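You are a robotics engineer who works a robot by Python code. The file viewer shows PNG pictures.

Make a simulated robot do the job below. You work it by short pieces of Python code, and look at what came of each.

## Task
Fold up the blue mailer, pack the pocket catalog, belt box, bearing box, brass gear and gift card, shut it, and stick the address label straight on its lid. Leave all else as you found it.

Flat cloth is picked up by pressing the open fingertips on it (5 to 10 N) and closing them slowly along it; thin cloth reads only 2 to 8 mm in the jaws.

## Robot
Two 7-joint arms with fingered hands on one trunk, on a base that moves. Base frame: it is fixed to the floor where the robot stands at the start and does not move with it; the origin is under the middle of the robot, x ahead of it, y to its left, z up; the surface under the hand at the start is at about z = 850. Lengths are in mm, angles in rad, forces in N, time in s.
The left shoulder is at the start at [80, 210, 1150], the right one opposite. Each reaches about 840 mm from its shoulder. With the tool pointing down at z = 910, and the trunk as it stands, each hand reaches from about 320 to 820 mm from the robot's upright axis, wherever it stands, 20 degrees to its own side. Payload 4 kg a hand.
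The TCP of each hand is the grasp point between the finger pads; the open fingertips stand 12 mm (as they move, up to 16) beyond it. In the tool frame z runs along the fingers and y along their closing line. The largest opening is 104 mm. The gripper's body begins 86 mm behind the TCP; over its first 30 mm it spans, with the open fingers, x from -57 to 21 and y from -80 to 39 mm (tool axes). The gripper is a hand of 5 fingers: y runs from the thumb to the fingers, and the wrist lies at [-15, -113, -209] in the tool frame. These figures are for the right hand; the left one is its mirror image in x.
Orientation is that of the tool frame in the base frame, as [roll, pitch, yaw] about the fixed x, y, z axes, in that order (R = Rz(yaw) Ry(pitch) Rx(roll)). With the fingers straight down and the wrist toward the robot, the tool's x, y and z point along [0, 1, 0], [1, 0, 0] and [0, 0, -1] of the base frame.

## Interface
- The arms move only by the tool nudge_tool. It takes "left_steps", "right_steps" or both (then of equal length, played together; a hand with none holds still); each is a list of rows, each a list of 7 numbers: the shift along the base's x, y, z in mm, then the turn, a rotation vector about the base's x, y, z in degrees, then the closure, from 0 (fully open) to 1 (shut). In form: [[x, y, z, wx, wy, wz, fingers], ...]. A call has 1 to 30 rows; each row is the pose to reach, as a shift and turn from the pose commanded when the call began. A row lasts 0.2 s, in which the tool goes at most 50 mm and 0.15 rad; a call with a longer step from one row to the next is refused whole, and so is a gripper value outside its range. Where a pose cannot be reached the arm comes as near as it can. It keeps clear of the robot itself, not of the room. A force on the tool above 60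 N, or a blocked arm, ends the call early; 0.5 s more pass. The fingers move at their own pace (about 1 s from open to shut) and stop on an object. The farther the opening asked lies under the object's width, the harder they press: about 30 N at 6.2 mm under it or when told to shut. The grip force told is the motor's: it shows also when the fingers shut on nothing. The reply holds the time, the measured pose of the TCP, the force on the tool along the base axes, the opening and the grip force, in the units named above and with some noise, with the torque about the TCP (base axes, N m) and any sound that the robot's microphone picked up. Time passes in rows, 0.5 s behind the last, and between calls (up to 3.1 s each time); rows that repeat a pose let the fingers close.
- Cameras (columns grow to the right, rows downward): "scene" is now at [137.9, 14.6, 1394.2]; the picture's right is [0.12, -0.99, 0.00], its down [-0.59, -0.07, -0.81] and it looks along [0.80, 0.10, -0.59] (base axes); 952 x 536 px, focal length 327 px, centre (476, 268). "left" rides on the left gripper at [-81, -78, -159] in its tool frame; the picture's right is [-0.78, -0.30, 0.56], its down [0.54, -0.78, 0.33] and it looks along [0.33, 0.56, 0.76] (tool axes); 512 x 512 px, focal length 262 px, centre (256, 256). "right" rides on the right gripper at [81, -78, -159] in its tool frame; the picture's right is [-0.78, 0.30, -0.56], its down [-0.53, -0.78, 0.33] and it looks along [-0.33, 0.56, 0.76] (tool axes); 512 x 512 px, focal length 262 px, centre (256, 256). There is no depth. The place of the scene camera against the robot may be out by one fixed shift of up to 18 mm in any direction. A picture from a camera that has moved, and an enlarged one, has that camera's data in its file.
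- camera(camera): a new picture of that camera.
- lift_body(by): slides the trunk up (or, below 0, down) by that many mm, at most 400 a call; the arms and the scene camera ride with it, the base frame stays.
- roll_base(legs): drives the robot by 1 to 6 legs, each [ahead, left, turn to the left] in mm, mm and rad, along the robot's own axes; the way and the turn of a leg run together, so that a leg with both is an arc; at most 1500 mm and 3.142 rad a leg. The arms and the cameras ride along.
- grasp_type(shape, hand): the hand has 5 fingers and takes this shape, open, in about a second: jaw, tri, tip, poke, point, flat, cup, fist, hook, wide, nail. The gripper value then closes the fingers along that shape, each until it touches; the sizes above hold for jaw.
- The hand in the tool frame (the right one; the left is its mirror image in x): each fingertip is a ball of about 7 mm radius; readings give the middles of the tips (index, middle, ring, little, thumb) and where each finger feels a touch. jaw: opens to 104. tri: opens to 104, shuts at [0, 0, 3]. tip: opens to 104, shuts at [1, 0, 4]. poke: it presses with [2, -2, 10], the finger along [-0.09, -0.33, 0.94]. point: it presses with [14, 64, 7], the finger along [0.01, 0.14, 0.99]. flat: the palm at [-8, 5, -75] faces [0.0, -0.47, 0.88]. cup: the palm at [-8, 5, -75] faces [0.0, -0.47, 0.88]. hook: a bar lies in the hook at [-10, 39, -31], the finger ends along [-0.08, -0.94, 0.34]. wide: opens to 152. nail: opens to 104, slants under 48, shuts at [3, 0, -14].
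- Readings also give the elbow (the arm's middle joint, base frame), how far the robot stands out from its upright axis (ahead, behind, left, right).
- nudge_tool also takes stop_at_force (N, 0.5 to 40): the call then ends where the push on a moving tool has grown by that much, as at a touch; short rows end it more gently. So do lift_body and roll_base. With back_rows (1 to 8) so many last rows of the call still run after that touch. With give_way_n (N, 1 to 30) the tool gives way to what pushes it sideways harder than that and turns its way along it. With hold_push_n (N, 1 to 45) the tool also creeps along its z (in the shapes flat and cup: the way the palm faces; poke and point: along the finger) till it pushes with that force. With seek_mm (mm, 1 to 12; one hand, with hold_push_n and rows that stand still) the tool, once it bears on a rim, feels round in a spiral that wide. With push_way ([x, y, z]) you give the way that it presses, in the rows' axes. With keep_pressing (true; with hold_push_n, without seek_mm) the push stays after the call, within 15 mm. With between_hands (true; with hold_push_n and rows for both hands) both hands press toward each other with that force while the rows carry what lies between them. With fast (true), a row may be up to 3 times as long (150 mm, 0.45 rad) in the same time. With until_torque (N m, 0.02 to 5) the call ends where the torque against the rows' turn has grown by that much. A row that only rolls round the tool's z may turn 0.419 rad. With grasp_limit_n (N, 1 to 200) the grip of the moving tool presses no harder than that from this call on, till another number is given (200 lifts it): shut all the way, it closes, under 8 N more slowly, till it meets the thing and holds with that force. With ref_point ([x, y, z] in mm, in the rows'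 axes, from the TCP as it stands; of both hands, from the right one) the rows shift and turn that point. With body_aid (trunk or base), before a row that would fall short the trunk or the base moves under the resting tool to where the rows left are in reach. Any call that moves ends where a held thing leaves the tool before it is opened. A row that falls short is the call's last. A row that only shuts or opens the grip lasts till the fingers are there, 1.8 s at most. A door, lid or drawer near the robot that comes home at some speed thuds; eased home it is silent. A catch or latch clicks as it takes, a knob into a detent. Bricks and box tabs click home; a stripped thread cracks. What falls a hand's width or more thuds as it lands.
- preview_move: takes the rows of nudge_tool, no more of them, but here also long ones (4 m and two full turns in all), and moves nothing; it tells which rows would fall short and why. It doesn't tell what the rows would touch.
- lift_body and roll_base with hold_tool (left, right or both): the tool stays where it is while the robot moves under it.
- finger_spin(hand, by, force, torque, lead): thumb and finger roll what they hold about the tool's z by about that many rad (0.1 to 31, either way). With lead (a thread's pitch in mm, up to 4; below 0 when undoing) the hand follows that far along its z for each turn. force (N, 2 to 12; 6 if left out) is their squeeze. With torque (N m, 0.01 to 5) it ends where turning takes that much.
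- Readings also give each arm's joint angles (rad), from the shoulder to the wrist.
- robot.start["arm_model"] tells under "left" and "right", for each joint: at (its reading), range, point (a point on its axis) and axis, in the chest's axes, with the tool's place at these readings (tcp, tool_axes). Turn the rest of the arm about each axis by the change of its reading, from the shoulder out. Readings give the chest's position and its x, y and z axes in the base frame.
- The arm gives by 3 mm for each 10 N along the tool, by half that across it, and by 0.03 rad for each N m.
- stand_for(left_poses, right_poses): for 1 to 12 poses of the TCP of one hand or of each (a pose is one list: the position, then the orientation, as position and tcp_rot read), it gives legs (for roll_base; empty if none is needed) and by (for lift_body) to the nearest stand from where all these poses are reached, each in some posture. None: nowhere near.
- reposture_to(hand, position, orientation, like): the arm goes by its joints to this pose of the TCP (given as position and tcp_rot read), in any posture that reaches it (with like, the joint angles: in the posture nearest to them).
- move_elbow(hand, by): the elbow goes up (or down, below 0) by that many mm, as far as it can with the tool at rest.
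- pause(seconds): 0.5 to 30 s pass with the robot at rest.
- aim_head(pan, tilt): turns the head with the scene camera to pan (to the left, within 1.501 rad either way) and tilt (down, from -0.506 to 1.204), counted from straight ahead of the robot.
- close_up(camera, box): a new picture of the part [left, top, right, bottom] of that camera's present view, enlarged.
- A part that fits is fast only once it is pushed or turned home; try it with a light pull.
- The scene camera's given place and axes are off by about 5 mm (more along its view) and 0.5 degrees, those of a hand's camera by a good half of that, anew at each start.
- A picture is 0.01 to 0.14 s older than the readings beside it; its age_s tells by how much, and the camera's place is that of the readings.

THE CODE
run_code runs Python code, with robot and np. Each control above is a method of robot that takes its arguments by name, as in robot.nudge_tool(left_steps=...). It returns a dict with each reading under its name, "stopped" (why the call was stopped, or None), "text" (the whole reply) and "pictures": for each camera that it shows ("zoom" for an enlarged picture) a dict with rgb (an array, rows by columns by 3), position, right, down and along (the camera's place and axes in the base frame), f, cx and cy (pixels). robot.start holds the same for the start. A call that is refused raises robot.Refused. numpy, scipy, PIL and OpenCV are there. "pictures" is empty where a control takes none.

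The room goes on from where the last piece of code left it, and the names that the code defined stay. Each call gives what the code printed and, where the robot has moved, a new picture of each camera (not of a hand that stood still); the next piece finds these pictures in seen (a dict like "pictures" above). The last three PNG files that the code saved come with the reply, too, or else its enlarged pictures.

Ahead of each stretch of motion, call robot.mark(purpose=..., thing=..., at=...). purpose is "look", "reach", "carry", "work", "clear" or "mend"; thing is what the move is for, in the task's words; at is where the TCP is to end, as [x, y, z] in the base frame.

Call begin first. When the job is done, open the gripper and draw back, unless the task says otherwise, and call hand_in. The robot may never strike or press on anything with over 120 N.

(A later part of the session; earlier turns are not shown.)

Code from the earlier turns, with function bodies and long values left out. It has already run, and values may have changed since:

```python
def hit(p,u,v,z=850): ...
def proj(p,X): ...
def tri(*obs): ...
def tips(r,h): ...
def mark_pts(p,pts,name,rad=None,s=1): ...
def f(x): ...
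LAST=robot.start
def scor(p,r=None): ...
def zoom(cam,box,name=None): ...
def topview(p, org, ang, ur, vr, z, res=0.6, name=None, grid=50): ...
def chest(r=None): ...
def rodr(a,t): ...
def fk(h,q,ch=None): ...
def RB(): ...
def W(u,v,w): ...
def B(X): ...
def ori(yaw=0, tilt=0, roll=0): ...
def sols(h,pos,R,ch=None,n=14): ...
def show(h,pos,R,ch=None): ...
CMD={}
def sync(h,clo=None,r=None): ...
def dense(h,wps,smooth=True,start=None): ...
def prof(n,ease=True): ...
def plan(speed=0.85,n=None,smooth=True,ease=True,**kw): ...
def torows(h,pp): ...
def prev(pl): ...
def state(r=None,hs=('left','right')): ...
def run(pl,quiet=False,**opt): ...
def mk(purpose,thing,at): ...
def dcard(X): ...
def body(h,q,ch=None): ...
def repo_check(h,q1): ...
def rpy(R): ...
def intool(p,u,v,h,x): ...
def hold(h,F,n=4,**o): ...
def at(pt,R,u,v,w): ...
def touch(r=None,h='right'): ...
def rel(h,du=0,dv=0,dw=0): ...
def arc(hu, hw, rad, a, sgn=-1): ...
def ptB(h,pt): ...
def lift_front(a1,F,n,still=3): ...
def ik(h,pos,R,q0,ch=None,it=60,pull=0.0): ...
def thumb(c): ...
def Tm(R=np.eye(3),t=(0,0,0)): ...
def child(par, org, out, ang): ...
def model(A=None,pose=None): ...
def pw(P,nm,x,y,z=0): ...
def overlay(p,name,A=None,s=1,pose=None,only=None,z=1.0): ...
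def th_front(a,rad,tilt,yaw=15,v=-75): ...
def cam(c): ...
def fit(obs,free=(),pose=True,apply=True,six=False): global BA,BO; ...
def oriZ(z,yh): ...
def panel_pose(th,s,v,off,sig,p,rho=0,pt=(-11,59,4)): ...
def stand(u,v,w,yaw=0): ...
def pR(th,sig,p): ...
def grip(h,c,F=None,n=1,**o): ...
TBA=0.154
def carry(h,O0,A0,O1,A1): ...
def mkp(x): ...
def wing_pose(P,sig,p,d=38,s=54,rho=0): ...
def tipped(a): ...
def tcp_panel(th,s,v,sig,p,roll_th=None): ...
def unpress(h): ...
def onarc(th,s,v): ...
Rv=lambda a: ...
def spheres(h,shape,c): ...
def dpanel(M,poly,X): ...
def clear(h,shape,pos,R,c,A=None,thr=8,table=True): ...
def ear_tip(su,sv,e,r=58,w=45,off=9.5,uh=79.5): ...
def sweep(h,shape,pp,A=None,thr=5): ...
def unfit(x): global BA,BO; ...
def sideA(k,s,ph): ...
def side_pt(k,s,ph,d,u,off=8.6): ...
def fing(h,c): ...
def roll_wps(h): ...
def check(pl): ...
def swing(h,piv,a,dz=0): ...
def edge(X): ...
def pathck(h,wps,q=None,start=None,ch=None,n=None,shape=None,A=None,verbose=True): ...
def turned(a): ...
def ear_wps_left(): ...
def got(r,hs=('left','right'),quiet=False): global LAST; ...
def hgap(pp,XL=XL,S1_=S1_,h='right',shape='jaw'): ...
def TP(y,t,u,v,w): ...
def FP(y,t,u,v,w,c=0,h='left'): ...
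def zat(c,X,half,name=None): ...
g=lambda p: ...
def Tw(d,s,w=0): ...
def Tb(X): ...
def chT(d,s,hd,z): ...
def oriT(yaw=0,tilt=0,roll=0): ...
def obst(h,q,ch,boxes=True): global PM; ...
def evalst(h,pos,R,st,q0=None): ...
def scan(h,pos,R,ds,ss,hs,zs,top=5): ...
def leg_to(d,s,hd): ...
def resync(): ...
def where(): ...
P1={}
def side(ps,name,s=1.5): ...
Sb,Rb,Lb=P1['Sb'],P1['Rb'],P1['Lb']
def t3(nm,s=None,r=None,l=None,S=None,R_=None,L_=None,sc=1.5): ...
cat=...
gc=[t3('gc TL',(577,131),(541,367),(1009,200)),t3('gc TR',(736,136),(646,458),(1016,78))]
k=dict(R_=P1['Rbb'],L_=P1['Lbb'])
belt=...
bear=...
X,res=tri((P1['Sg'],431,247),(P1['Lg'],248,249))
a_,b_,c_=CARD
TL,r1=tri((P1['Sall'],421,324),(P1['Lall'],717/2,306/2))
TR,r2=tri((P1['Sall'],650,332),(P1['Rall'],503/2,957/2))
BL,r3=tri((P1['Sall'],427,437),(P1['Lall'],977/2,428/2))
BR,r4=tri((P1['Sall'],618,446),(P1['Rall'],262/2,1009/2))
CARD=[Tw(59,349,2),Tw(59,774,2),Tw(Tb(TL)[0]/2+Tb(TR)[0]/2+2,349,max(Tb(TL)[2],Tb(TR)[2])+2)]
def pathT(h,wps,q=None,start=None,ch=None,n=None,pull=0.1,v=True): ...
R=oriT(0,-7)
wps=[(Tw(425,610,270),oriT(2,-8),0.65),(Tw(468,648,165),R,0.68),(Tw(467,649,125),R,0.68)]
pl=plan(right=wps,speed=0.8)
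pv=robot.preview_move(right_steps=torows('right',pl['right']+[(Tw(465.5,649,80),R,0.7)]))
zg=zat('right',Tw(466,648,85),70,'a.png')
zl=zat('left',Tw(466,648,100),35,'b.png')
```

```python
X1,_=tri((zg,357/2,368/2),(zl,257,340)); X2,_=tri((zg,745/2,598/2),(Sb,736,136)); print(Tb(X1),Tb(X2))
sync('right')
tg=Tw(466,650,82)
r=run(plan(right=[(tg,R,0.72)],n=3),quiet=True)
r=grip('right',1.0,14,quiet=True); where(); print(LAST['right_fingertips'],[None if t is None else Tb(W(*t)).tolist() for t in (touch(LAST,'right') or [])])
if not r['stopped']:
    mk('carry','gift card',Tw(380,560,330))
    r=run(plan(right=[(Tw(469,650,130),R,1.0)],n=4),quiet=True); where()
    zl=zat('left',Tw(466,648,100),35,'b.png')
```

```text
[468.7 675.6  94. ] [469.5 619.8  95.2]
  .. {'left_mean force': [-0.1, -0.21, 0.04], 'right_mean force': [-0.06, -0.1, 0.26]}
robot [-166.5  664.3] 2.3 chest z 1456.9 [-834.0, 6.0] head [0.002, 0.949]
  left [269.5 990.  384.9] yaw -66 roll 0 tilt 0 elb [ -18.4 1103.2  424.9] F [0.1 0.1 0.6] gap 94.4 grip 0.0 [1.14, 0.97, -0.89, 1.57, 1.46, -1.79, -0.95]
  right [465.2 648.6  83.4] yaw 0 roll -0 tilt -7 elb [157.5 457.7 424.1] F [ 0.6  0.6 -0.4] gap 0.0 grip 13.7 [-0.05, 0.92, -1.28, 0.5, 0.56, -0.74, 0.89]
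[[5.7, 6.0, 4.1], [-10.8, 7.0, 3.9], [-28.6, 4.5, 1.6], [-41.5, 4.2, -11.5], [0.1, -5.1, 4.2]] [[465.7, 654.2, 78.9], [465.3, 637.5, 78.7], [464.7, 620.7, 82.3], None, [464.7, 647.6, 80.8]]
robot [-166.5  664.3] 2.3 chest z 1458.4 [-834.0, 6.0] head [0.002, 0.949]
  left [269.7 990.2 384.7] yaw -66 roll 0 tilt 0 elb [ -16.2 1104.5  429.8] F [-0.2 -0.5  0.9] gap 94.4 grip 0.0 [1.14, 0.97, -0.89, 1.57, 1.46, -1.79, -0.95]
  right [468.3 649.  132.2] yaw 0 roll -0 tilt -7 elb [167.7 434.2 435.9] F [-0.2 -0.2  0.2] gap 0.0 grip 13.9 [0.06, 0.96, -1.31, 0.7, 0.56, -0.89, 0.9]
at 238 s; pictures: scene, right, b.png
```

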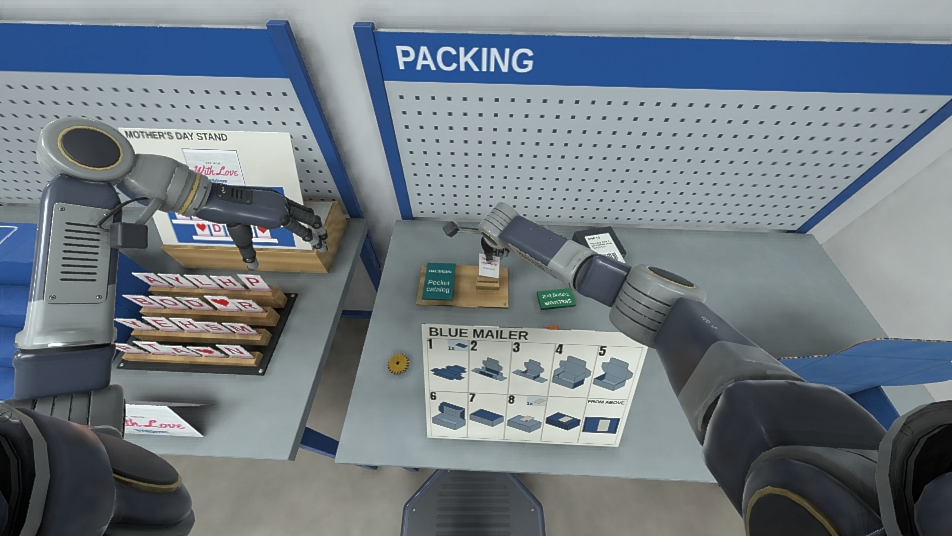

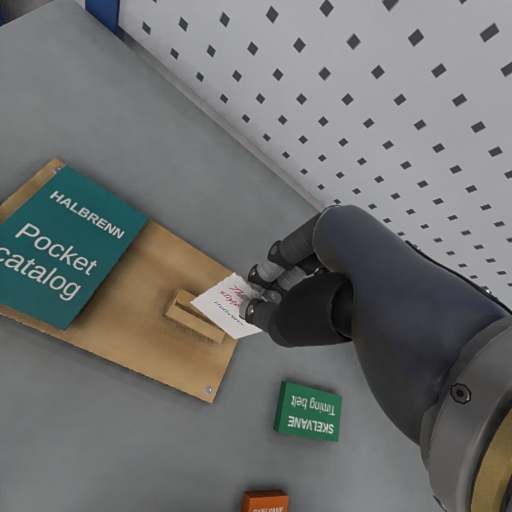

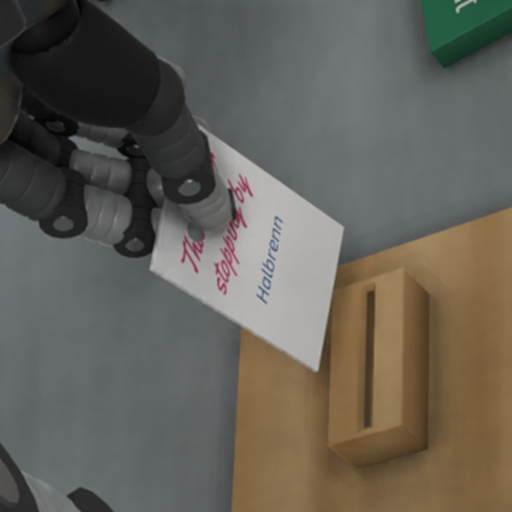

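```python
sync('left',0.1)
DZ=230
RC=oriT(-90)
wR=[(Tw(440,600,270),oriT(0,-7),1.0),(Tw(300,430,400),oriT(-8,-4),1.0),(Tw(70,220,440),oriT(-25,0),1.0)]
wL=[(Tw(350,920,365),oriT(-76),0.05),(Tw(463,787,75+DZ),RC,0.0)]
pl=plan(left=wL,right=wR,speed=0.85)
qR,_=pathT('right',wR); qL,_=pathT('left',wL)
m=1e9
ql,qr=np.array(LAST['left_joint angles']),np.array(LAST['right_joint angles'])
for a,b in zip(pl['left'],pl['right']):
    ql=ik('left',a[0],a[1],ql,it=20,pull=0.1)[0];qr=ik('right',b[0],b[1],qr,it=20,pull=0.1)[0]
    A_=body('left',ql)+[(a[0],70)];B_=body('right',qr)+[(b[0],70)]
    m=min(m,min(np.linalg.norm(x[0]-y[0])-x[1]-y[1] for x in A_ for y in B_))
print('arm gap',m,len(pl['left']))
c0,cR=chest(); ch2=(c0-[0,0,DZ],cR)
print(obst('left',qL,ch2),obst('right',qR,ch2))
q,_=pathT('left',[(Tw(463,787,28),RC,0)],qL,start=(Tw(463,787,75),RC,0),ch=ch2)
back=[(Tw(463,787,90),RC,1),(Tw(330,900,200),oriT(-70),1),(Tw(150,930,250),oriT(-45),1),(Tw(30,900,270),oriT(-30),1)]
q,_=pathT('left',back,q,start=(Tw(463,787,28),RC,1),ch=ch2)
print(robot.preview_move(**{h+'_steps':torows(h,pp) for h,pp in pl.items()})['text'][:200])
```

```text
right card 72 table 184 box 262 margin 0.00 hand-card 131 err 49.1 q [1.82, 0.61, -0.53, 2.26, 0.88, -2.01, -0.1] elb [-120.4  306.5  352.3]
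left card 223 table 358 box 752 margin 0.30 hand-card 185 err 0.0 q [0.14, 1.27, -0.81, 0.39, 1.41, -1.49, -1.51] elb [180.5 943.4 506.4]
arm gap 177.92351436354858 18
(np.float64(96.81839242105639), np.float64(128.0), np.float64(725.9542860968088)) (np.float64(143.47821013598696), np.float64(109.62007458336569), np.float64(154.1570834073774))
left card 79 table 81 box 726 margin 0.22 hand-card 171 err 0.0 q [0.07, 1.22, -0.61, 0.25, 1.23, -1.44, -1.63] elb [179.  920.8 261.3]
left card 78 table 81 box 726 margin 0.03 hand-card 106 err 0.0 q [1.66, 1.18, -0.34, 2.54, 2.22, -1.93, 0.35] elb [-135.9 1144.7  246.6]
right hand would fall short: row 17, 18 (row 17: joint 1, 6 at its end (1 is at the shoulder); short by 37.0 mm and 0.035 rad; another posture of the arm reaches the last pose; with body_aid the robot
at 238 s; pictures: scene
```

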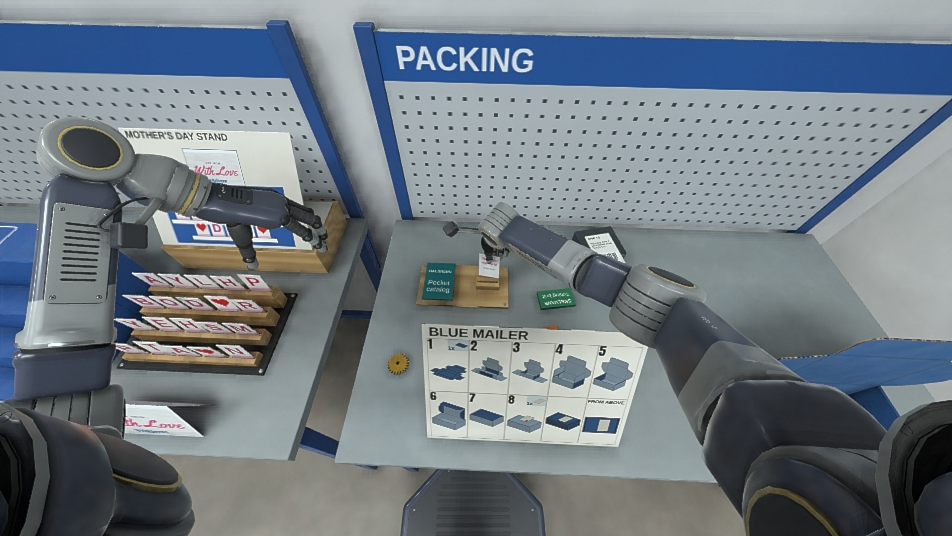

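```python
tasks=[('belt',Tw(426,452,11),oriT(99)),('bear',Tw(310,480,13),oriT(103.5,12)),('cat in',W(0,35,14),ori(0)),('cat in up',W(0,35,130),ori(0)),('belt in',W(5,35,20),ori(90)),('belt in up',W(5,35,130),ori(90))]
out=[]
for d in (-140,-200,-260):
  for s in (-200,-130,-60):
    for hd in (-35,-20,-5):
      for z in (1170,1250):
        sc=[];ok=True
        for nm,p,R_ in tasks:
            q,e,mg,P,dc,dt,db=evalst('left',p,R_,(d,s,hd,z))
            sc.append(min(dc,db if nm in('belt','bear') else 99,mg*250,(q[3]-0.25)*250) if e<2 else -99)
            if sc[-1]<0: ok=False;break
        if ok: out.append((min(sc),(d,s,hd,z),np.round(sc).tolist()))
out.sort(key=lambda o:-o[0])
for o in out[:10]: print(o)
for nm,p,R_ in tasks[:2]: print(nm); scan('left',p,R_,(-140,-200,-260),(-200,-130,-60),(-35,-20,-5),(1170,1250),4)
```

```text
(np.float64(10.282678955570502), (-140, -60, -20, 1250), [59.0, 60.0, 92.0, 32.0, 50.0, 10.0])
(np.float64(9.014745898237141), (-140, -130, -5, 1250), [44.0, 51.0, 76.0, 9.0, 67.0, 24.0])
belt
   59 (-140, -60, -20, 1250) 59 75 0.51 [0.93, 0.72, -0.16, 0.97, -0.51, -1.5, 1.26] [162.2, 211.2, 163.3]
   48 (-140, -130, -5, 1170) 48 93 0.46 [0.75, 1.05, -0.42, 0.71, -0.26, -1.55, 1.29] [154.5, 232.1, 157.2]
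   44 (-200, -60, -20, 1170) 44 103 0.41 [0.89, 1.01, -0.26, 0.77, -0.41, -1.6, 1.29] [155.3, 238.2, 145.0]
   44 (-140, -130, -5, 1250) 44 90 0.5 [0.72, 1.0, -0.43, 0.53, -0.28, -1.35, 1.4] [151.7, 221.3, 224.1]
bear
   60 (-200, -130, -20, 1250) 60 63 0.7 [1.03, 0.71, -0.07, 0.91, -0.76, -1.31, 1.27] [88.9, 152.0, 160.1]
   58 (-140, -200, -5, 1250) 61 58 0.74 [0.91, 0.77, -0.24, 0.81, -0.65, -1.27, 1.29] [90.8, 147.5, 172.8]
   55 (-140, -60, -20, 1250) 60 73 0.56 [0.98, 0.4, -0.05, 1.36, -0.78, -1.44, 1.19] [88.9, 166.5, 116.7]
   54 (-200, -200, -5, 1170) 54 81 0.62 [0.84, 1.02, -0.31, 0.66, -0.55, -1.39, 1.29] [76.9, 173.0, 148.6]
at 238 s; pictures: none, as the robot has not moved
```

```python
def score(h,p,R_,st,usebox=True,q0=None):
    q,e,mg,P,dc,dt,db=evalst(h,p,R_,st,q0)
    return (min(dc,db if usebox else 99,mg*250,(q[3]-0.2)*250) if e<2 else -99)
out=[]
for d in (-140,-200):
  for s in (-130,-60,10):
    for hd in (-35,-20,-5):
      for z in (1280,1350):
        st=(d,s,hd,z)
        sc=[score('left',Tw(426,452,11),oriT(99),st),score('left',Tw(310,480,13),oriT(103.5,12),st)]
        if min(sc)<25: continue
        o={}
        for y in (-90,-45,0,45,90):
            for v in (35,-35):
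                o[(y,v)]=round(min(score('left',W(0,v,w),ori(y),st,False) for w in (15,105)))
        print(st,np.round(sc),{k:v for k,v in o.items() if v>20})
```

```text
(-140, -130, -20, 1280) [43. 35.] {(45, 35): 66, (45, -35): 74, (90, 35): 42, (90, -35): 29}
(-140, -130, -20, 1350) [25. 47.] {(-90, -35): 34, (45, 35): 83, (45, -35): 94, (90, 35): 70, (90, -35): 55}
(-140, -130, -5, 1280) [42. 47.] {(-90, 35): 58, (-90, -35): 58, (-45, -35): 34, (0, 35): 36, (45, 35): 94, (45, -35): 73, (90, 35): 46, (90, -35): 27}
(-140, -60, -20, 1280) [54. 56.] {(0, -35): 99, (45, 35): 74, (45, -35): 57, (90, 35): 29}
(-140, -60, -20, 1350) [42. 46.] {(-90, 35): 34, (-45, -35): 57, (0, -35): 99, (45, 35): 94, (45, -35): 84, (90, 35): 55}
(-140, 10, -20, 1280) [26. 34.] {(-45, -35): 97, (0, 35): 99, (45, 35): 57}
(-200, -60, -20, 1280) [33. 43.] {(-90, 35): 64, (-90, -35): 44, (-45, 35): 33, (-45, -35): 69, (45, 35): 86}
at 238 s; pictures: none, as the robot has not moved
```

```python
print(Tb(P1['Sall']['position']))
DZ=270
wR=[(Tw(445,600,260),oriT(0,-7),1.0),(Tw(370,420,380),oriT(-4,-3),1.0),(Tw(255,205,400),oriT(-8,0),1.0)]
wL=[(Tw(350,920,375),oriT(-76),0.05),(Tw(463,787,70+DZ),RC,0.0)]
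pl=plan(left=wL,right=wR,speed=0.85)
qR,_=pathT('right',wR); qL,_=pathT('left',wL)
c0,cR=chest(); ch2=(c0-[0,0,DZ],cR)
print(obst('left',qL,ch2),obst('right',qR,ch2))
q,_=pathT('left',[(Tw(463,787,28),RC,0)],qL,start=(Tw(463,787,70),RC,0),ch=ch2)
print(len(pl['left']),robot.preview_move(**{h+'_steps':torows(h,pp) for h,pp in pl.items()})['text'][:200])
```

```text
[-54.1 666.2 813.2]
right card 72 table 184 box 237 margin 0.28 hand-card 131 err 0.0 q [1.59, 0.92, -0.93, 1.83, 0.95, -1.58, -0.02] elb [-88.9 227.1 416.2]
left card 239 table 386 box 761 margin 0.30 hand-card 189 err 0.0 q [0.17, 1.31, -0.83, 0.45, 1.44, -1.54, -1.44] elb [183.1 950.6 519. ]
(np.float64(102.25561161804856), np.float64(123.0), np.float64(725.9822763973979)) (np.float64(27.009514789469797), np.float64(109.10713018457179), np.float64(79.20086923631122))
left card 93 table 81 box 726 margin 0.34 hand-card 172 err 0.0 q [0.12, 1.25, -0.68, 0.38, 1.28, -1.51, -1.53] elb [179.4 934.3 228.2]
16 every row is in reach
left fingertips at the last pose, as now bent (base frame): [[962.0, 414.0, 1188.0], [979.0, 417.0, 1188.0], [996.0, 419.0, 1192.0], [1010.0, 421.0, 1209.0], [951.0, 523.0, 1189.
at 238 s; pictures: scene
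```

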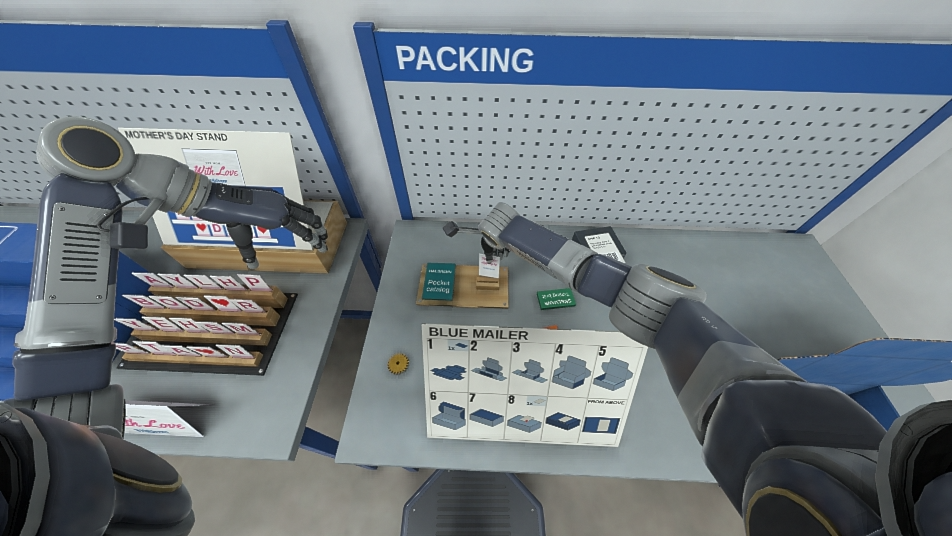

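```python
wR=[(Tw(445,600,260),oriT(0,-7),1.0),(Tw(370,415,380),oriT(-4,-3),1.0),(Tw(255,185,400),oriT(-8,0),1.0)]
pl=plan(left=wL,right=wR,speed=0.85)
mk('reach','pocket catalog',Tw(463,787,28))
r=run(pl,quiet=True); where()
c0,cR=chest(); ch2=(c0-[0,0,DZ],cR)
ol=obst('left',np.array(LAST['left_joint angles']),ch2);or_=obst('right',np.array(LAST['right_joint angles']),ch2); print(ol,or_)
if min(ol+or_)>25 and not r['stopped']:
    r=got(robot.lift_body(by=-(LAST['left_position'][2]-850-68)),quiet=True); resync(); where()
    zl=zat('left',Tw(463,787,28),150); mark_pts(zl,cat,'a.png',s=2)
```

```text
robot [-166.5  664.3] 2.3 chest z 1459.9 [-834.0, 6.0] head [0.002, 0.949]
  left [462.4 783.8 342.2] yaw -90 roll 0 tilt -0 elb [179.6 959.1 521.5] F [-0.2 -0.8  0. ] gap 101.8 grip 0.1 [0.2, 1.31, -0.9, 0.51, 1.5, -1.52, -1.41]
  right [256.2 184.3 401.7] yaw -8 roll 0 tilt 0 elb [-117.5  207.5  450.5] F [ 0.1 -0.3 -0.4] gap 0.0 grip 14.0 [1.69, 1.04, -1.07, 1.78, 1.08, -1.46, -0.01]
(np.float64(103.1820775827191), np.float64(125.69999999999999), np.float64(720.919039215466)) (np.float64(49.62668583708454), np.float64(150.65864666173348), np.float64(57.996790156782495))
robot [-166.5  664.3] 2.3 chest z 1187.3 [-560.0, 280.0] head [0.002, 0.949]
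  left [460.8 783.5  67.9] yaw -90 roll 0 tilt -0 elb [178.9 959.  247. ] F [ 0.7  0.5 -0.5] gap 101.8 grip 0.0 [0.2, 1.31, -0.91, 0.51, 1.5, -1.52, -1.41]
  right [254.  183.3 127.9] yaw -8 roll 0 tilt 0 elb [-115.   206.7  177.9] F [-0.8  0.  -0.8] gap 0.0 grip 13.6 [1.69, 1.04, -1.07, 1.78, 1.08, -1.45, -0.01]
at 247 s; pictures: scene, right, left, a.png
```

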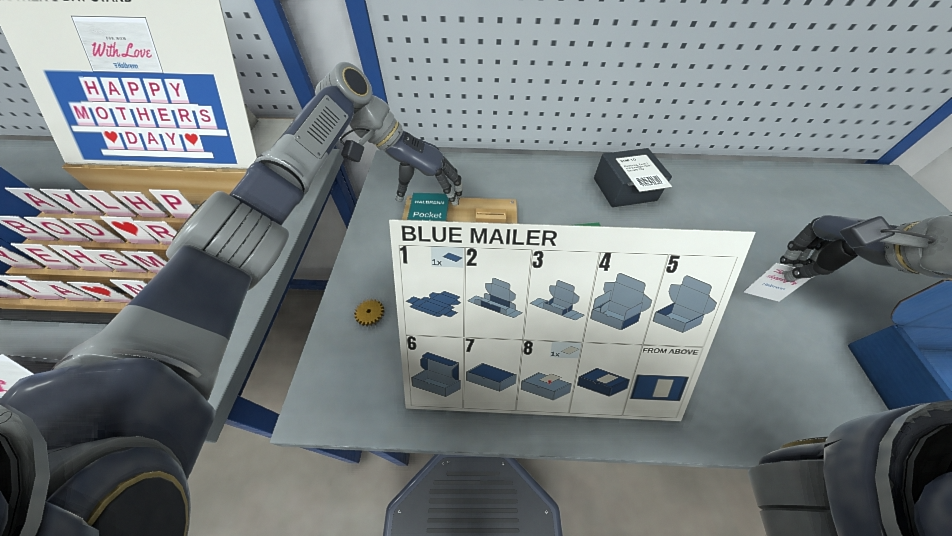

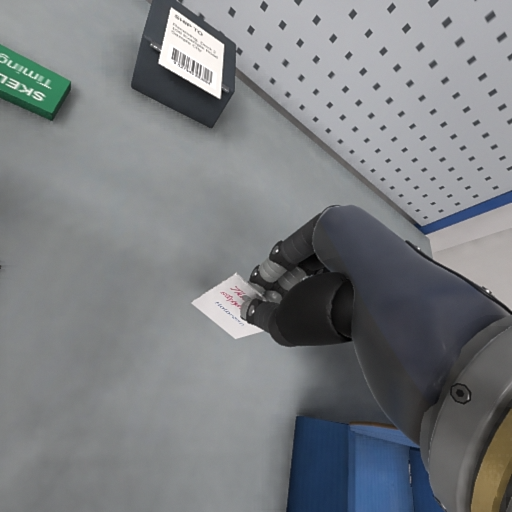

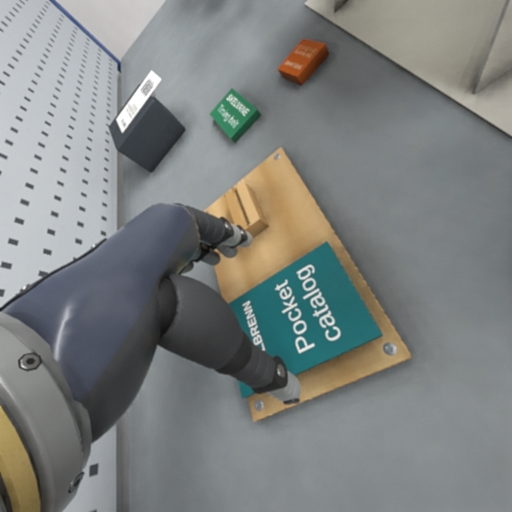

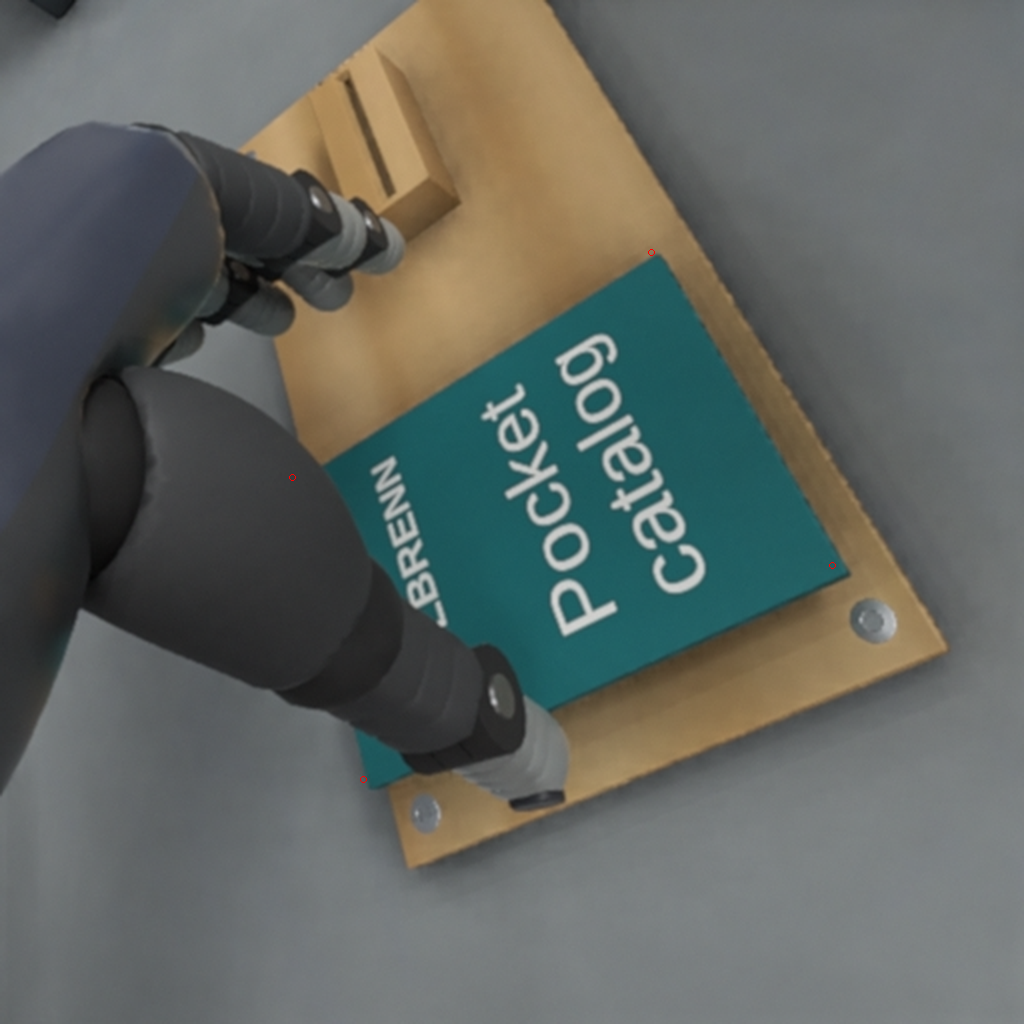

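```python
zc_=zat('left',cat[3],22,'a.png'); 
LB={'R':zoom('right',[120,0,250,130]),'L':zoom('left',[100,60,200,160]),'S':zoom('scene',[580,140,700,210],'c.png')}
side([LB['R'],LB['L']],'b.png')
for nm,px,o in (('FL',(846,571),[(Rb,88/1.5,258/1.5),(Lb,(1256-768)/1.5,611/1.5)]),('FR',(659,255),[(Rb,270/1.5,410/1.5),(Lb,(1251-768)/1.5,400/1.5)]),('BL',(370,786),[(Rb,329/1.5,111/1.5),(Lb,(964-768)/1.5,654/1.5)])):
    X,res=tri((zl,px[0]/2,px[1]/2),*o); print(nm,Tb(X),res,Tb(hit(zl,px[0]/2,px[1]/2,877)))
print('screw',Tb(hit(zl,873/2,621/2,861)),Tb(hit(zl,425/2,814/2,861)),Tb(tri((zl,873/2,621/2),(Rb,78/1.5,264/1.5),(Lb,(1266-768)/1.5,648/1.5))[0]))
print(LAST['left_fingertips'])
```

```text
FL [401.2 829.8  27.1] [0.7 1.2 0.9] [400.7 830.3  27. ]
FR [400.8 745.8  26.6] [0.1 0.2 0.1] [400.6 746.2  27. ]
BL [524.8 828.9  28.3] [0.8 0.2 0.6] [525.6 829.5  27. ]
screw [402.9 838.6  11. ] [522.8 838.2  11. ] [403.3 838.2  10.9]
[[-5.9, 58.4, 3.4], [11.2, 58.9, 3.1], [27.2, 60.0, 0.7], [42.6, 54.8, -17.6], [0.0, -58.4, 2.4]]
at 247 s; pictures: a.png, c.png, b.png
```

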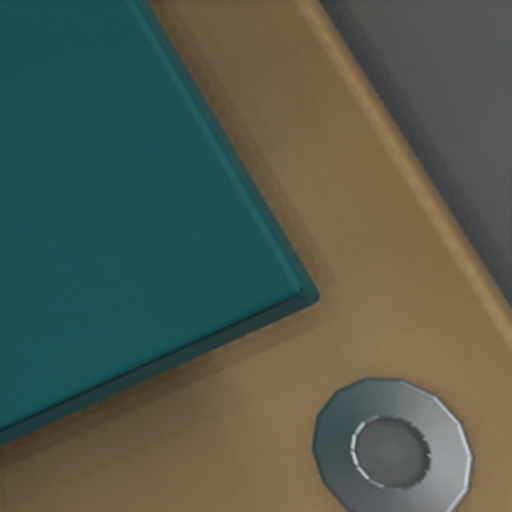

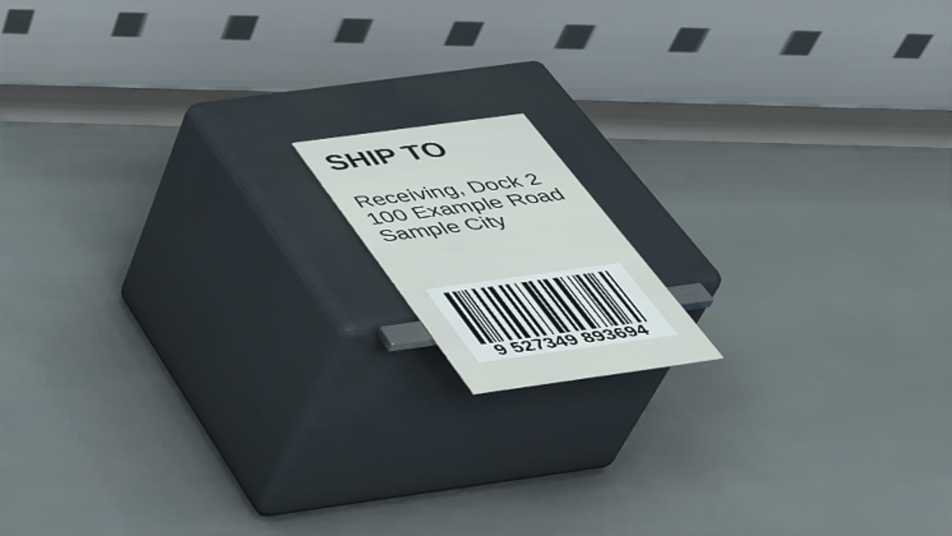

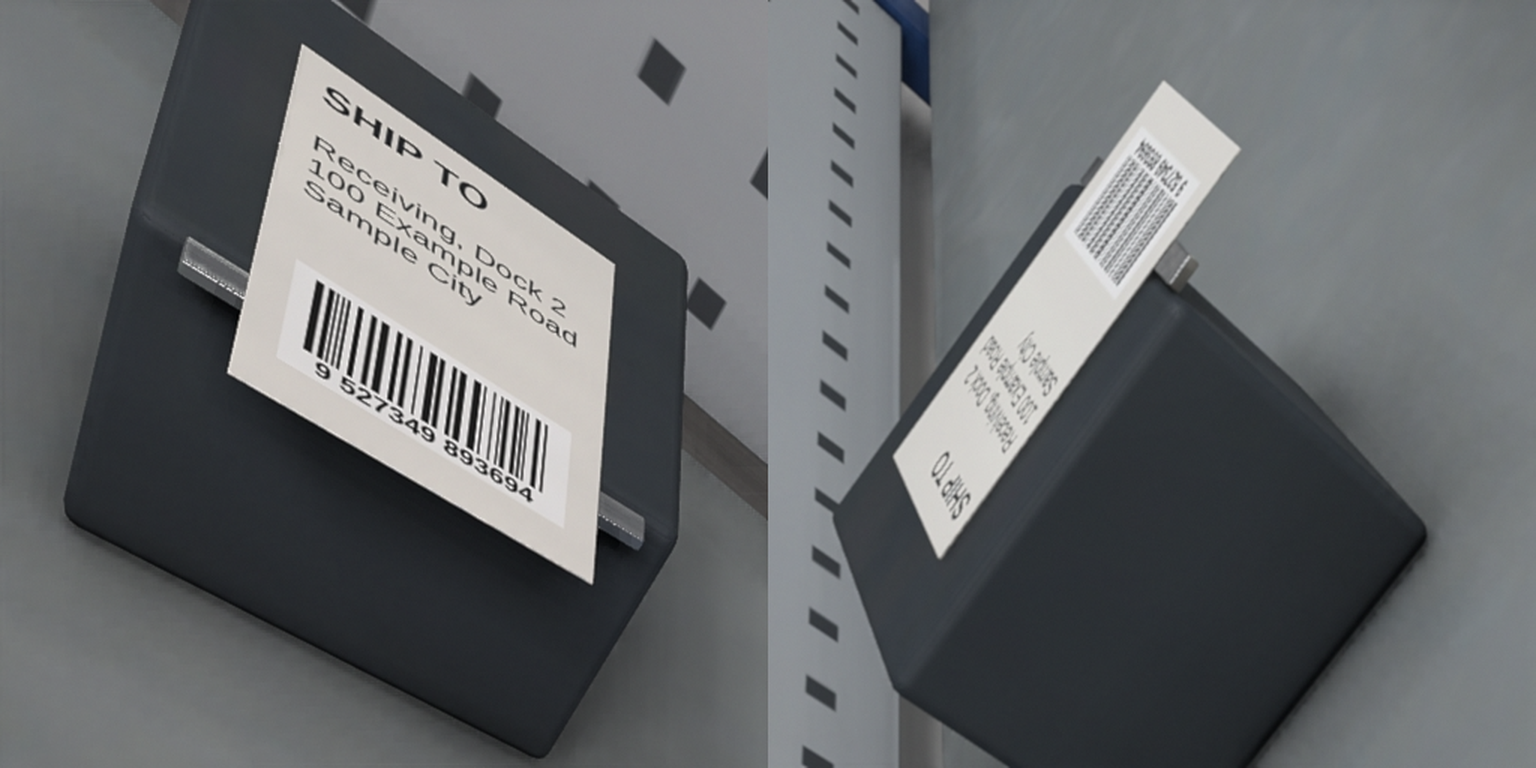

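```python
sync('left',0.0)
tg=Tw(464,787.7,26.5)
r=run(plan(left=[(tg,RC,0.06)],n=3),quiet=True)
e=LAST['left_position']-tg; print(e)
mk('work','pocket catalog',tg)
r=run({'left':[(tg-np.where(np.abs(e)>1.2,e,0),RC,0.45)]},quiet=True,grasp_limit_n=14)
def tch(h): return [None if t is None else Tb(W(*t)).tolist() for t in (touch(LAST,h) or [])]
where(); print(tch('left'),Tb(tips(LAST,'left')))
zl=zat('left',Tw(463,787,28),150,'a.png')
```

```text
[-2.3  1.5  0.2]
robot [-166.5  664.3] 2.3 chest z 1187.3 [-560.0, 280.0] head [0.002, 0.949]
  left [466.1 784.4  28.1] yaw -90 roll 0 tilt -0 elb [182.  947.  237.6] F [-0.5  0.4 -0.5] gap 87.0 grip 14.1 [0.14, 1.28, -0.89, 0.37, 1.49, -1.47, -1.53]
  right [255.1 183.6 127.4] yaw -8 roll 0 tilt 0 elb [-115.   205.3  175.5] F [ 0.3  0.9 -0.2] gap 0.0 grip 14.3 [1.69, 1.04, -1.07, 1.78, 1.08, -1.45, -0.01]
[None, [476.9, 743.4, 24.0], [493.5, 743.7, 27.9], None, [465.3, 828.6, 26.8]] [[459.5 735.6  22.7]
 [477.3 737.6  23.8]
 [493.5 737.   28.3]
 [508.7 739.6  40.6]
 [465.2 834.2  24.7]]
at 248 s; pictures: scene, left, a.png
```

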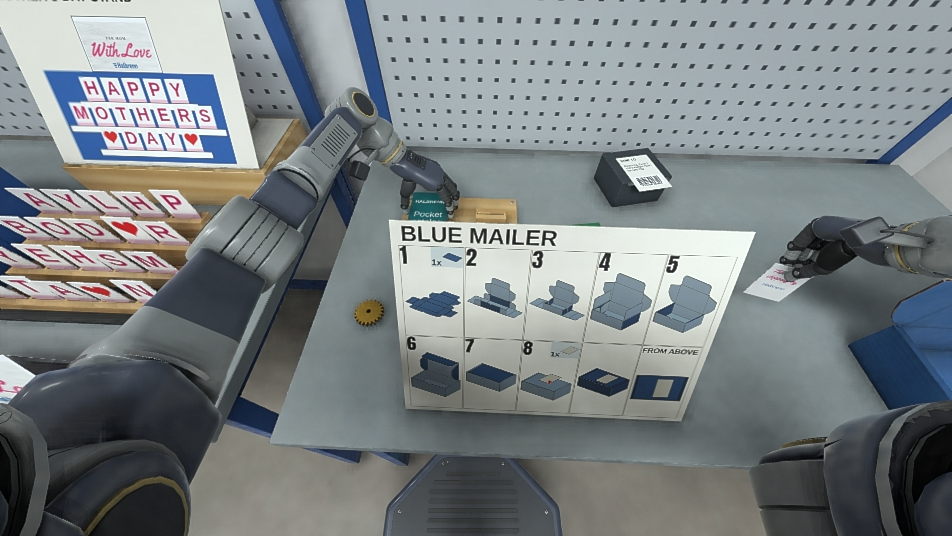

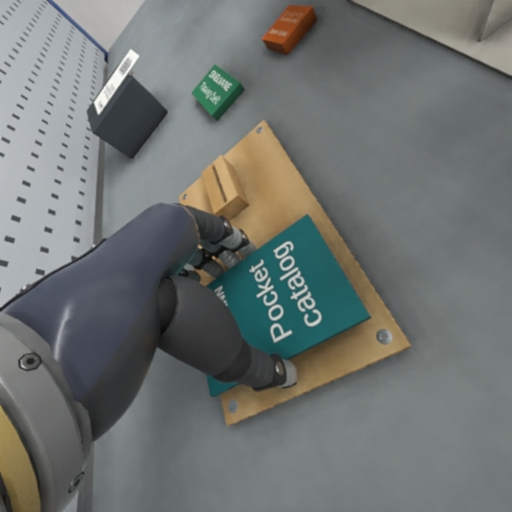

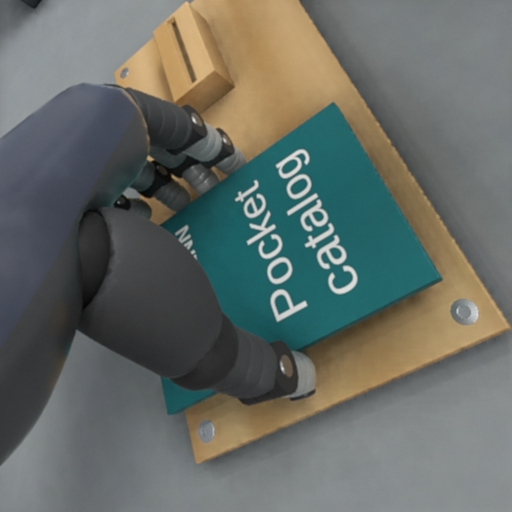

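```python
mk('carry','pocket catalog',W(0,30,15))
r=run(plan(left=[(CMD['left'][0]+[0,0,30],RC,0.45)],n=3),quiet=True)
where(); print(tch('left'))
zl=zat('left',Tw(463,787,58),150,'a.png'); zs=zoom('scene',[380,165,480,225],'b.png')
```

```text
robot [-166.5  664.3] 2.3 chest z 1187.3 [-560.0, 280.0] head [0.002, 0.949]
  left [464.8 786.7  54.8] yaw -90 roll 0 tilt -0 elb [184.5 950.9 249. ] F [-0.4  0.5 -0.9] gap 89.2 grip 13.7 [0.17, 1.31, -0.88, 0.43, 1.48, -1.52, -1.47]
  right [255.  183.8 127.5] yaw -8 roll 0 tilt 0 elb [-115.   205.3  175.5] F [-0.4  0.6  1.1] gap 0.0 grip 14.1 [1.69, 1.04, -1.07, 1.78, 1.08, -1.45, -0.01]
[[458.5, 743.3, 52.6], [475.7, 743.8, 50.7], [492.1, 743.5, 53.9], None, [463.9, 828.5, 52.0]]
at 249 s; pictures: scene, left, a.png, b.png
```

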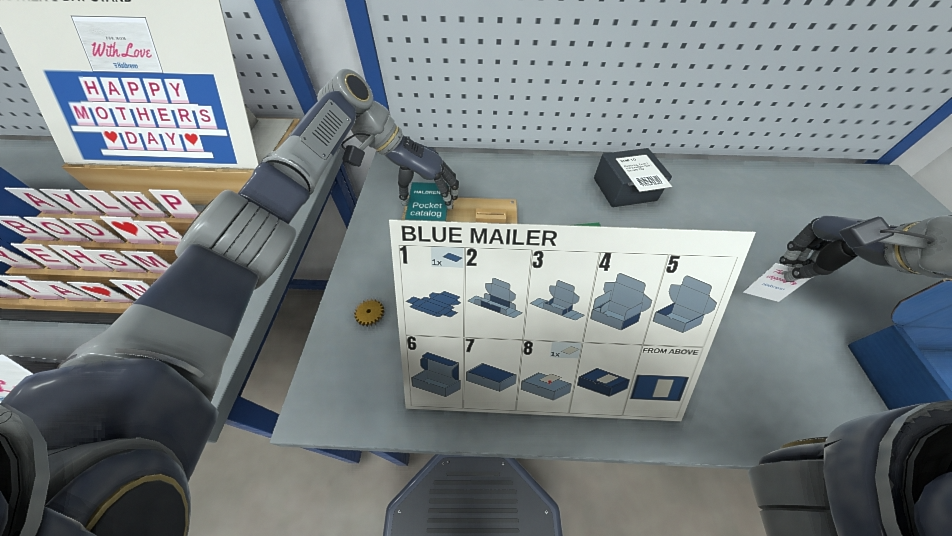

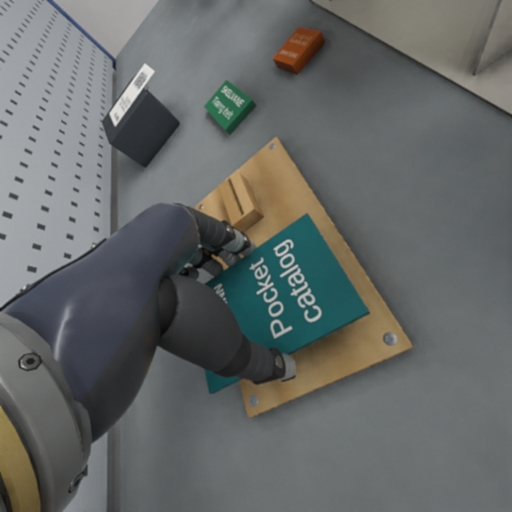

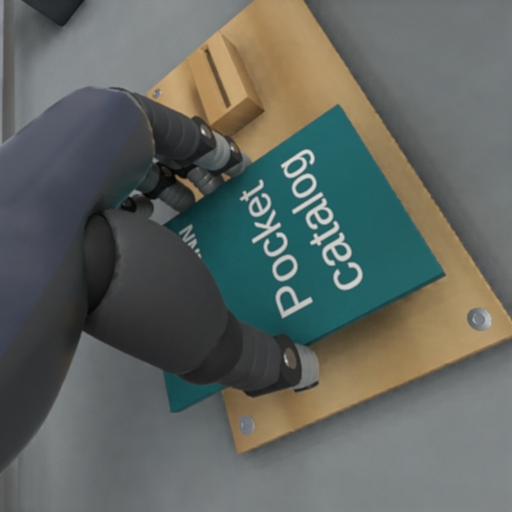

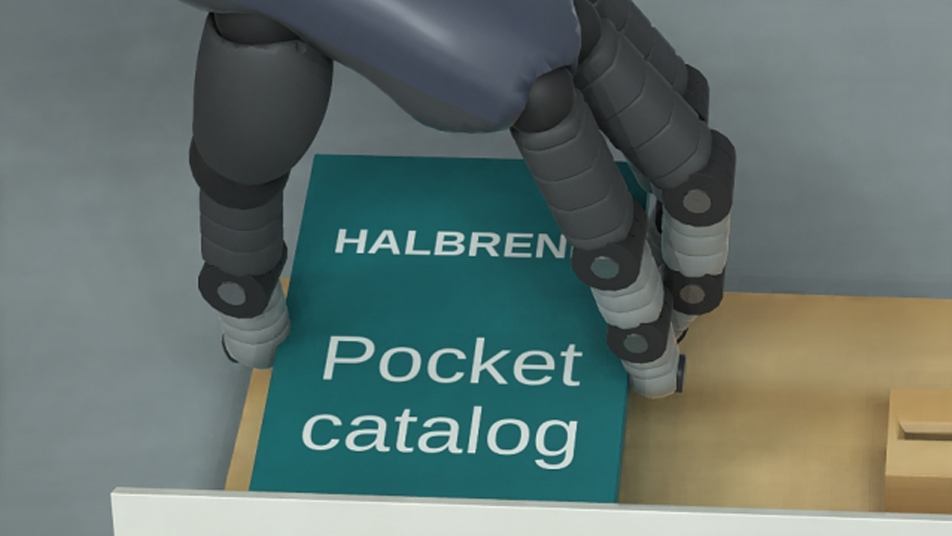

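```python
STF=(-140,-130,-5,1280)
def via_stand(pos,R,st_from,st_to):
    (p0,R0),(p1,R1)=chT(*st_from),chT(*st_to); return p1+R1@R0.T@(pos-p0),R1@R0.T@R
x0,y0,h0=LAST['robot x, y, heading']; STP=tuple(Tb([x0,y0,850])[:2])+(np.degrees(h0-TBA),1457)
pL,RL=via_stand(Tw(110,200,150),oriT(-90),STF,STP); pR,RR=via_stand(Tw(160,-420,220),oriT(10),STF,STP)
print(Tb(pL),Tb(pR))
c0,cR=chest(); up=np.array([0,0,1457-c0[2]]); chU=(c0+up,cR)
sL=(CMD['left'][0]+up,RC,0.45); sR=(CMD['right'][0]+up,CMD['right'][1],1.0)
wL=[(Tw(330,930,345),oriT(-87),0.45),(pL,RL,0.45)]; wR=[(pR,RR,1.0)]
qL,_=pathT('left',wL,start=sL,ch=chU); qR,_=pathT('right',wR,start=sR,ch=chU)
for t in np.linspace(0,1,6):
    st=tuple(np.array(STP)*(1-t)+t*np.array(STF[:3]+(1457,))); print(np.round(obst('left',qL,chT(*st))),np.round(obst('right',qR,chT(*st))))
chF=chT(*STF); print('low',np.round(obst('left',qL,chF)),np.round(obst('right',qR,chF)))
for v,y in ((35,-90),(-35,-90)):
    q,pp=pathT('left',[(W(-3,v+90,112),ori(y),0.45),(W(-3,v,100),ori(y),0.45),(W(0,v,12),ori(y),0.45)],qL,start=(Tw(110,200,150),oriT(-90),0.45),ch=chF); sweep('left','jaw',[(p,R_,0.15) for p,R_,c in pp],thr=4)
```

```text
[  39.6 1023.4  327. ] [167.9 414.7 397. ]
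left card 222 table 379 box 757 margin 0.02 hand-card 162 err 36.5 q [1.85, 1.91, -2.15, 1.95, 2.49, -1.06, -1.98] elb [-198.9 1133.9  718.6]
right card 176 table 294 box 220 margin 0.09 hand-card 110 err 0.0 q [1.5, 0.59, -0.99, 2.44, 0.96, -1.91, 0.03] elb [-77.7 297.6 350.3]
[296. 380. 887.] [180. 296. 322.]
[183. 380. 752.] [209. 297. 255.]
[151. 380. 628.] [319. 298. 168.]
[142. 380. 481.] [455. 299. 153.]
[133. 380. 340.] [590. 300. 170.]
[175. 380. 215.] [736. 301. 268.]
low [ 55. 203. 116.] [691. 136. 155.]
left card 57 table 65 box -1 margin 0.00 hand-card 70 err 0.0 q [1.22, 1.11, -2.35, 2.06, 1.07, -0.62, -0.5] elb [ 64.2 326.3 310.9]
left 12 [(-2, 'ttip', 'base'), (-1, 'itip', 'base'), (-1, 'mtip', 'base'), (1, 'ttip', 'TABLE'), (2, 'itip', 'TABLE')]
left card 47 table 65 box -2 margin 0.00 hand-card 70 err 0.0 q [0.98, 0.94, -2.22, 2.01, 0.85, -0.74, -0.22] elb [105.1 274.5 263.4]
left 14 [(-2, 'ttip', 'base'), (-1, 'itip', 'base'), (-1, 'mtip', 'base'), (1, 'ttip', 'TABLE'), (2, 'itip', 'TABLE')]
at 249 s; pictures: none, as the robot has not moved
```

```python
STH=(-140,-130,-5,1457); chH=chT(*STH)
pL,RL=via_stand(Tw(300,190,345),oriT(-72),STH,STP); pR,RR=via_stand(Tw(230,-450,380),oriT(8),STH,STP)
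print(Tb(pL),Tb(pR))
wL=[(pL,RL,0.45)]; wR=[(pR,RR,1.0)]
qL,_=pathT('left',wL,start=sL,ch=chU); qR,_=pathT('right',wR,start=sR,ch=chU)
for t in np.linspace(0,1,6):
    st=tuple(np.array(STP)*(1-t)+t*np.array(STH)); print(np.round(obst('left',qL,chT(*st))),np.round(obst('right',qR,chT(*st))))
for v,y in ((35,-90),(-35,-90)):
    w_=[(Tw(190,175,220),oriT(-80),0.15),(Tw(112,90,130),ori(-88),0.15),(W(-4,v+10,104),ori(y),0.15),(W(-2,v,75),ori(y),0.15),(W(0,v,14),ori(y),0.15)]
    q,pp=pathT('left',w_,qL,start=(Tw(300,190,345),oriT(-72),0.15),ch=chH); sweep('left','jaw',pp,thr=4)
q,pp=pathT('left',[(W(0,-35,105),ori(-80),0.1),(Tw(110,100,125),oriT(-10),0.1),(Tw(200,235,150),oriT(55),0.1),(Tw(340,290,190),oriT(90),0),(Tw(420,445,220),oriT(99),0)],q,start=w_[-1],ch=chH); sweep('left','jaw',pp[2:],thr=4)
for z in (1280,1300): print(np.round(obst('left',q,chT(*STH[:3],z))))
```

```text
[ 229.3 1037.6  345. ] [241.1 393.8 380. ]
left card 220 table 379 box 757 margin 0.34 hand-card 173 err 0.0 q [1.43, 1.04, -1.18, 1.55, 1.61, -1.64, -1.13] elb [ -87.  1130.1  449.7]
right card 158 table 305 box 220 margin 0.24 hand-card 95 err 0.0 q [1.36, 0.67, -1.02, 2.19, 0.85, -1.73, 0.02] elb [-51.3 277.8 365. ]
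[285. 395. 887.] [160. 307. 298.]
[162. 392. 752.] [203. 307. 224.]
[133. 390. 628.] [323. 308. 142.]
[139. 389. 489.] [448. 309. 133.]
[145. 388. 352.] [592. 310. 163.]
[188. 387. 232.] [745. 310. 275.]
left card 73 table 67 box -0 margin 0.00 hand-card 96 err 21.7 q [-0.73, -0.34, 0.41, 1.45, 0.87, -1.01, -1.57] elb [-125.6  151.3  331. ]
left 18 [(0, 'ttip', 'base'), (1, 'itip', 'base'), (1, 'mtip', 'base'), (3, 'ttip', 'TABLE'), (4, 'itip', 'TABLE')]
left card 67 table 67 box -2 margin 0.01 hand-card 95 err 38.4 q [-0.68, -0.24, 0.19, 1.4, 0.74, -0.93, -1.37] elb [-105.6  129.8  320.2]
left 20 [(0, 'ttip', 'base'), (1, 'itip', 'base'), (1, 'mtip', 'base'), (3, 'ttip', 'TABLE'), (4, 'itip', 'TABLE')]
left card 60 table 67 box -2 margin 0.28 hand-card 36 err 0.0 q [0.46, 0.96, 0.45, 0.62, -0.96, -1.26, 1.21] elb [183.7 148.7 421.8]
[84. 96. 23.]
[ 83. 116.  35.]
at 249 s; pictures: none, as the robot has not moved
```

```python
APL=(-325,-140,-3,1280); APK=(-140,-110,-10,1280)
APH=APL[:3]+(1457,)
pL,RL=via_stand(Tw(105,-45,335),oriT(-90),APH,STP); pR,RR=via_stand(Tw(110,-430,380),oriT(10),APH,STP)
print(Tb(pL),Tb(pR))
wL=[(pL,RL,0.45)]; wR=[(pR,RR,1.0)]
qL,_=pathT('left',wL,start=sL,ch=chU); qR,_=pathT('right',wR,start=sR,ch=chU)
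for t in np.linspace(0,1,6):
    st=tuple(np.array(STP)*(1-t)+t*np.array(APH)); print(np.round(obst('left',qL,chT(*st))),np.round(obst('right',qR,chT(*st))))
ch=chT(*APL); print('low',np.round(obst('left',qL,ch)),np.round(obst('right',qR,ch)),np.round(obst('right',qR,chT(*APK))))
w_=[(W(0,42,90),ori(-90),0.15),(W(3,42,14),ori(-90),0.15)]
q,pp=pathT('left',w_,qL,start=(Tw(105,-45,158),oriT(-90),0.15),ch=ch); sweep('left','jaw',pp,thr=4)
print('to corridor'); w2=[(W(-3,42,108),ori(-85),0.1),(Tw(90,90,125),oriT(-10),0.1),(Tw(130,230,120),oriT(60),0.1),(Tw(170,280,110),oriT(100),0)]
q,pp=pathT('left',w2,q,start=w_[-1],ch=ch); sweep('left','jaw',pp[2:],thr=4)
for t in np.linspace(0,1,4):
    st=tuple(np.array(APL)*(1-t)+t*np.array(APK)); print(np.round(obst('left',q,chT(*st))))
p,R_=via_stand(w2[-1][0],w2[-1][1],APL,APK); print(Tb(p))
qb,pp=pathT('left',[(Tw(420,430,55),oriT(99),0),(Tw(426,452,11),oriT(99),0)],q,start=(p,R_,0),ch=chT(*APK))
qb,pp=pathT('left',[(Tw(315,440,55),oriT(103,12),0),(Tw(310,480,13),oriT(103,12),0)],q,start=(p,R_,0),ch=chT(*APK))
```

```text
[252.9 798.6 335. ] [293.4 415.7 380. ]
left card 125 table 379 box 726 margin 0.34 hand-card 60 err 0.0 q [0.9, 1.0, -1.29, 1.72, 1.5, -1.45, -0.82] elb [  35.5 1087.9  441.4]
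right card 171 table 326 box 220 margin 0.24 hand-card 115 err 0.0 q [1.23, 0.89, -1.15, 2.04, 0.88, -1.55, 0.21] elb [-12.6 237.2 409.9]
[128. 380. 729.] [174. 349. 276.]
[116. 380. 568.] [194. 352. 223.]
[113. 380. 415.] [308. 358. 148.]
[122. 381. 281.] [443. 368. 133.]
[226. 383. 156.] [592. 381. 162.]
[282. 387. 109.] [750. 398. 277.]
low [202. 212.  36.] [709. 250. 169.] [696. 184. 154.]
left card 199 table 67 box -3 margin 0.58 hand-card 242 err 0.0 q [0.87, 0.71, -1.38, 1.44, 1.27, -1.29, -1.12] elb [-113.7  217.2  200.2]
left 6 [(0, 'ttip', 'base'), (1, 'itip', 'base'), (1, 'mtip', 'base'), (3, 'ttip', 'TABLE'), (4, 'itip', 'TABLE')]
to corridor
left card 41 table 67 box -3 margin 0.06 hand-card 2 err 0.0 q [0.47, 0.62, -0.27, 1.4, -0.53, -1.94, 1.33] elb [-87.6 134.3 176.1]
left 31 [(19, 'rDIP', 'CARD'), (22, 'mPIP', 'CARD'), (22, 'rPIP', 'CARD'), (25, 'lDIP', 'CARD')]
left 32 [(14, 'rDIP', 'CARD'), (16, 'mPIP', 'CARD'), (17, 'rPIP', 'CARD'), (20, 'mDIP', 'CARD'), (21, 'lDIP', 'CARD')]
left 33 [(9, 'rDIP', 'CARD'), (10, 'mPIP', 'CARD'), (13, 'rPIP', 'CARD'), (16, 'mDIP', 'CARD'), (16, 'rtip', 'CARD')]
left 34 [(5, 'mPIP', 'CARD'), (6, 'rDIP', 'CARD'), (9, 'rPIP', 'CARD'), (13, 'mDIP', 'CARD'), (13, 'rtip', 'CARD')]
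left 35 [(2, 'mPIP', 'CARD'), (3, 'rDIP', 'CARD'), (6, 'rPIP', 'CARD'), (12, 'iPIP', 'CARD'), (12, 'mDIP', 'CARD')]
[ 41. 135.  82.]
[ 65. 115.  61.]
[117. 114.  31.]
[155. 114.  -0.]
[402.5 246.5 110. ]
left card 93 table 64 box -38 margin 0.11 hand-card 158 err 0.0 q [0.48, 0.94, 0.7, 0.61, -1.15, -1.16, 1.21] elb [203.9 139.3 241.4]
left card 72 table 62 box -24 margin 0.11 hand-card 85 err 0.0 q [0.31, 0.63, 0.86, 1.1, -1.22, -1.08, 1.12] elb [146.   88.8 181.6]
at 249 s; pictures: none, as the robot has not moved
```

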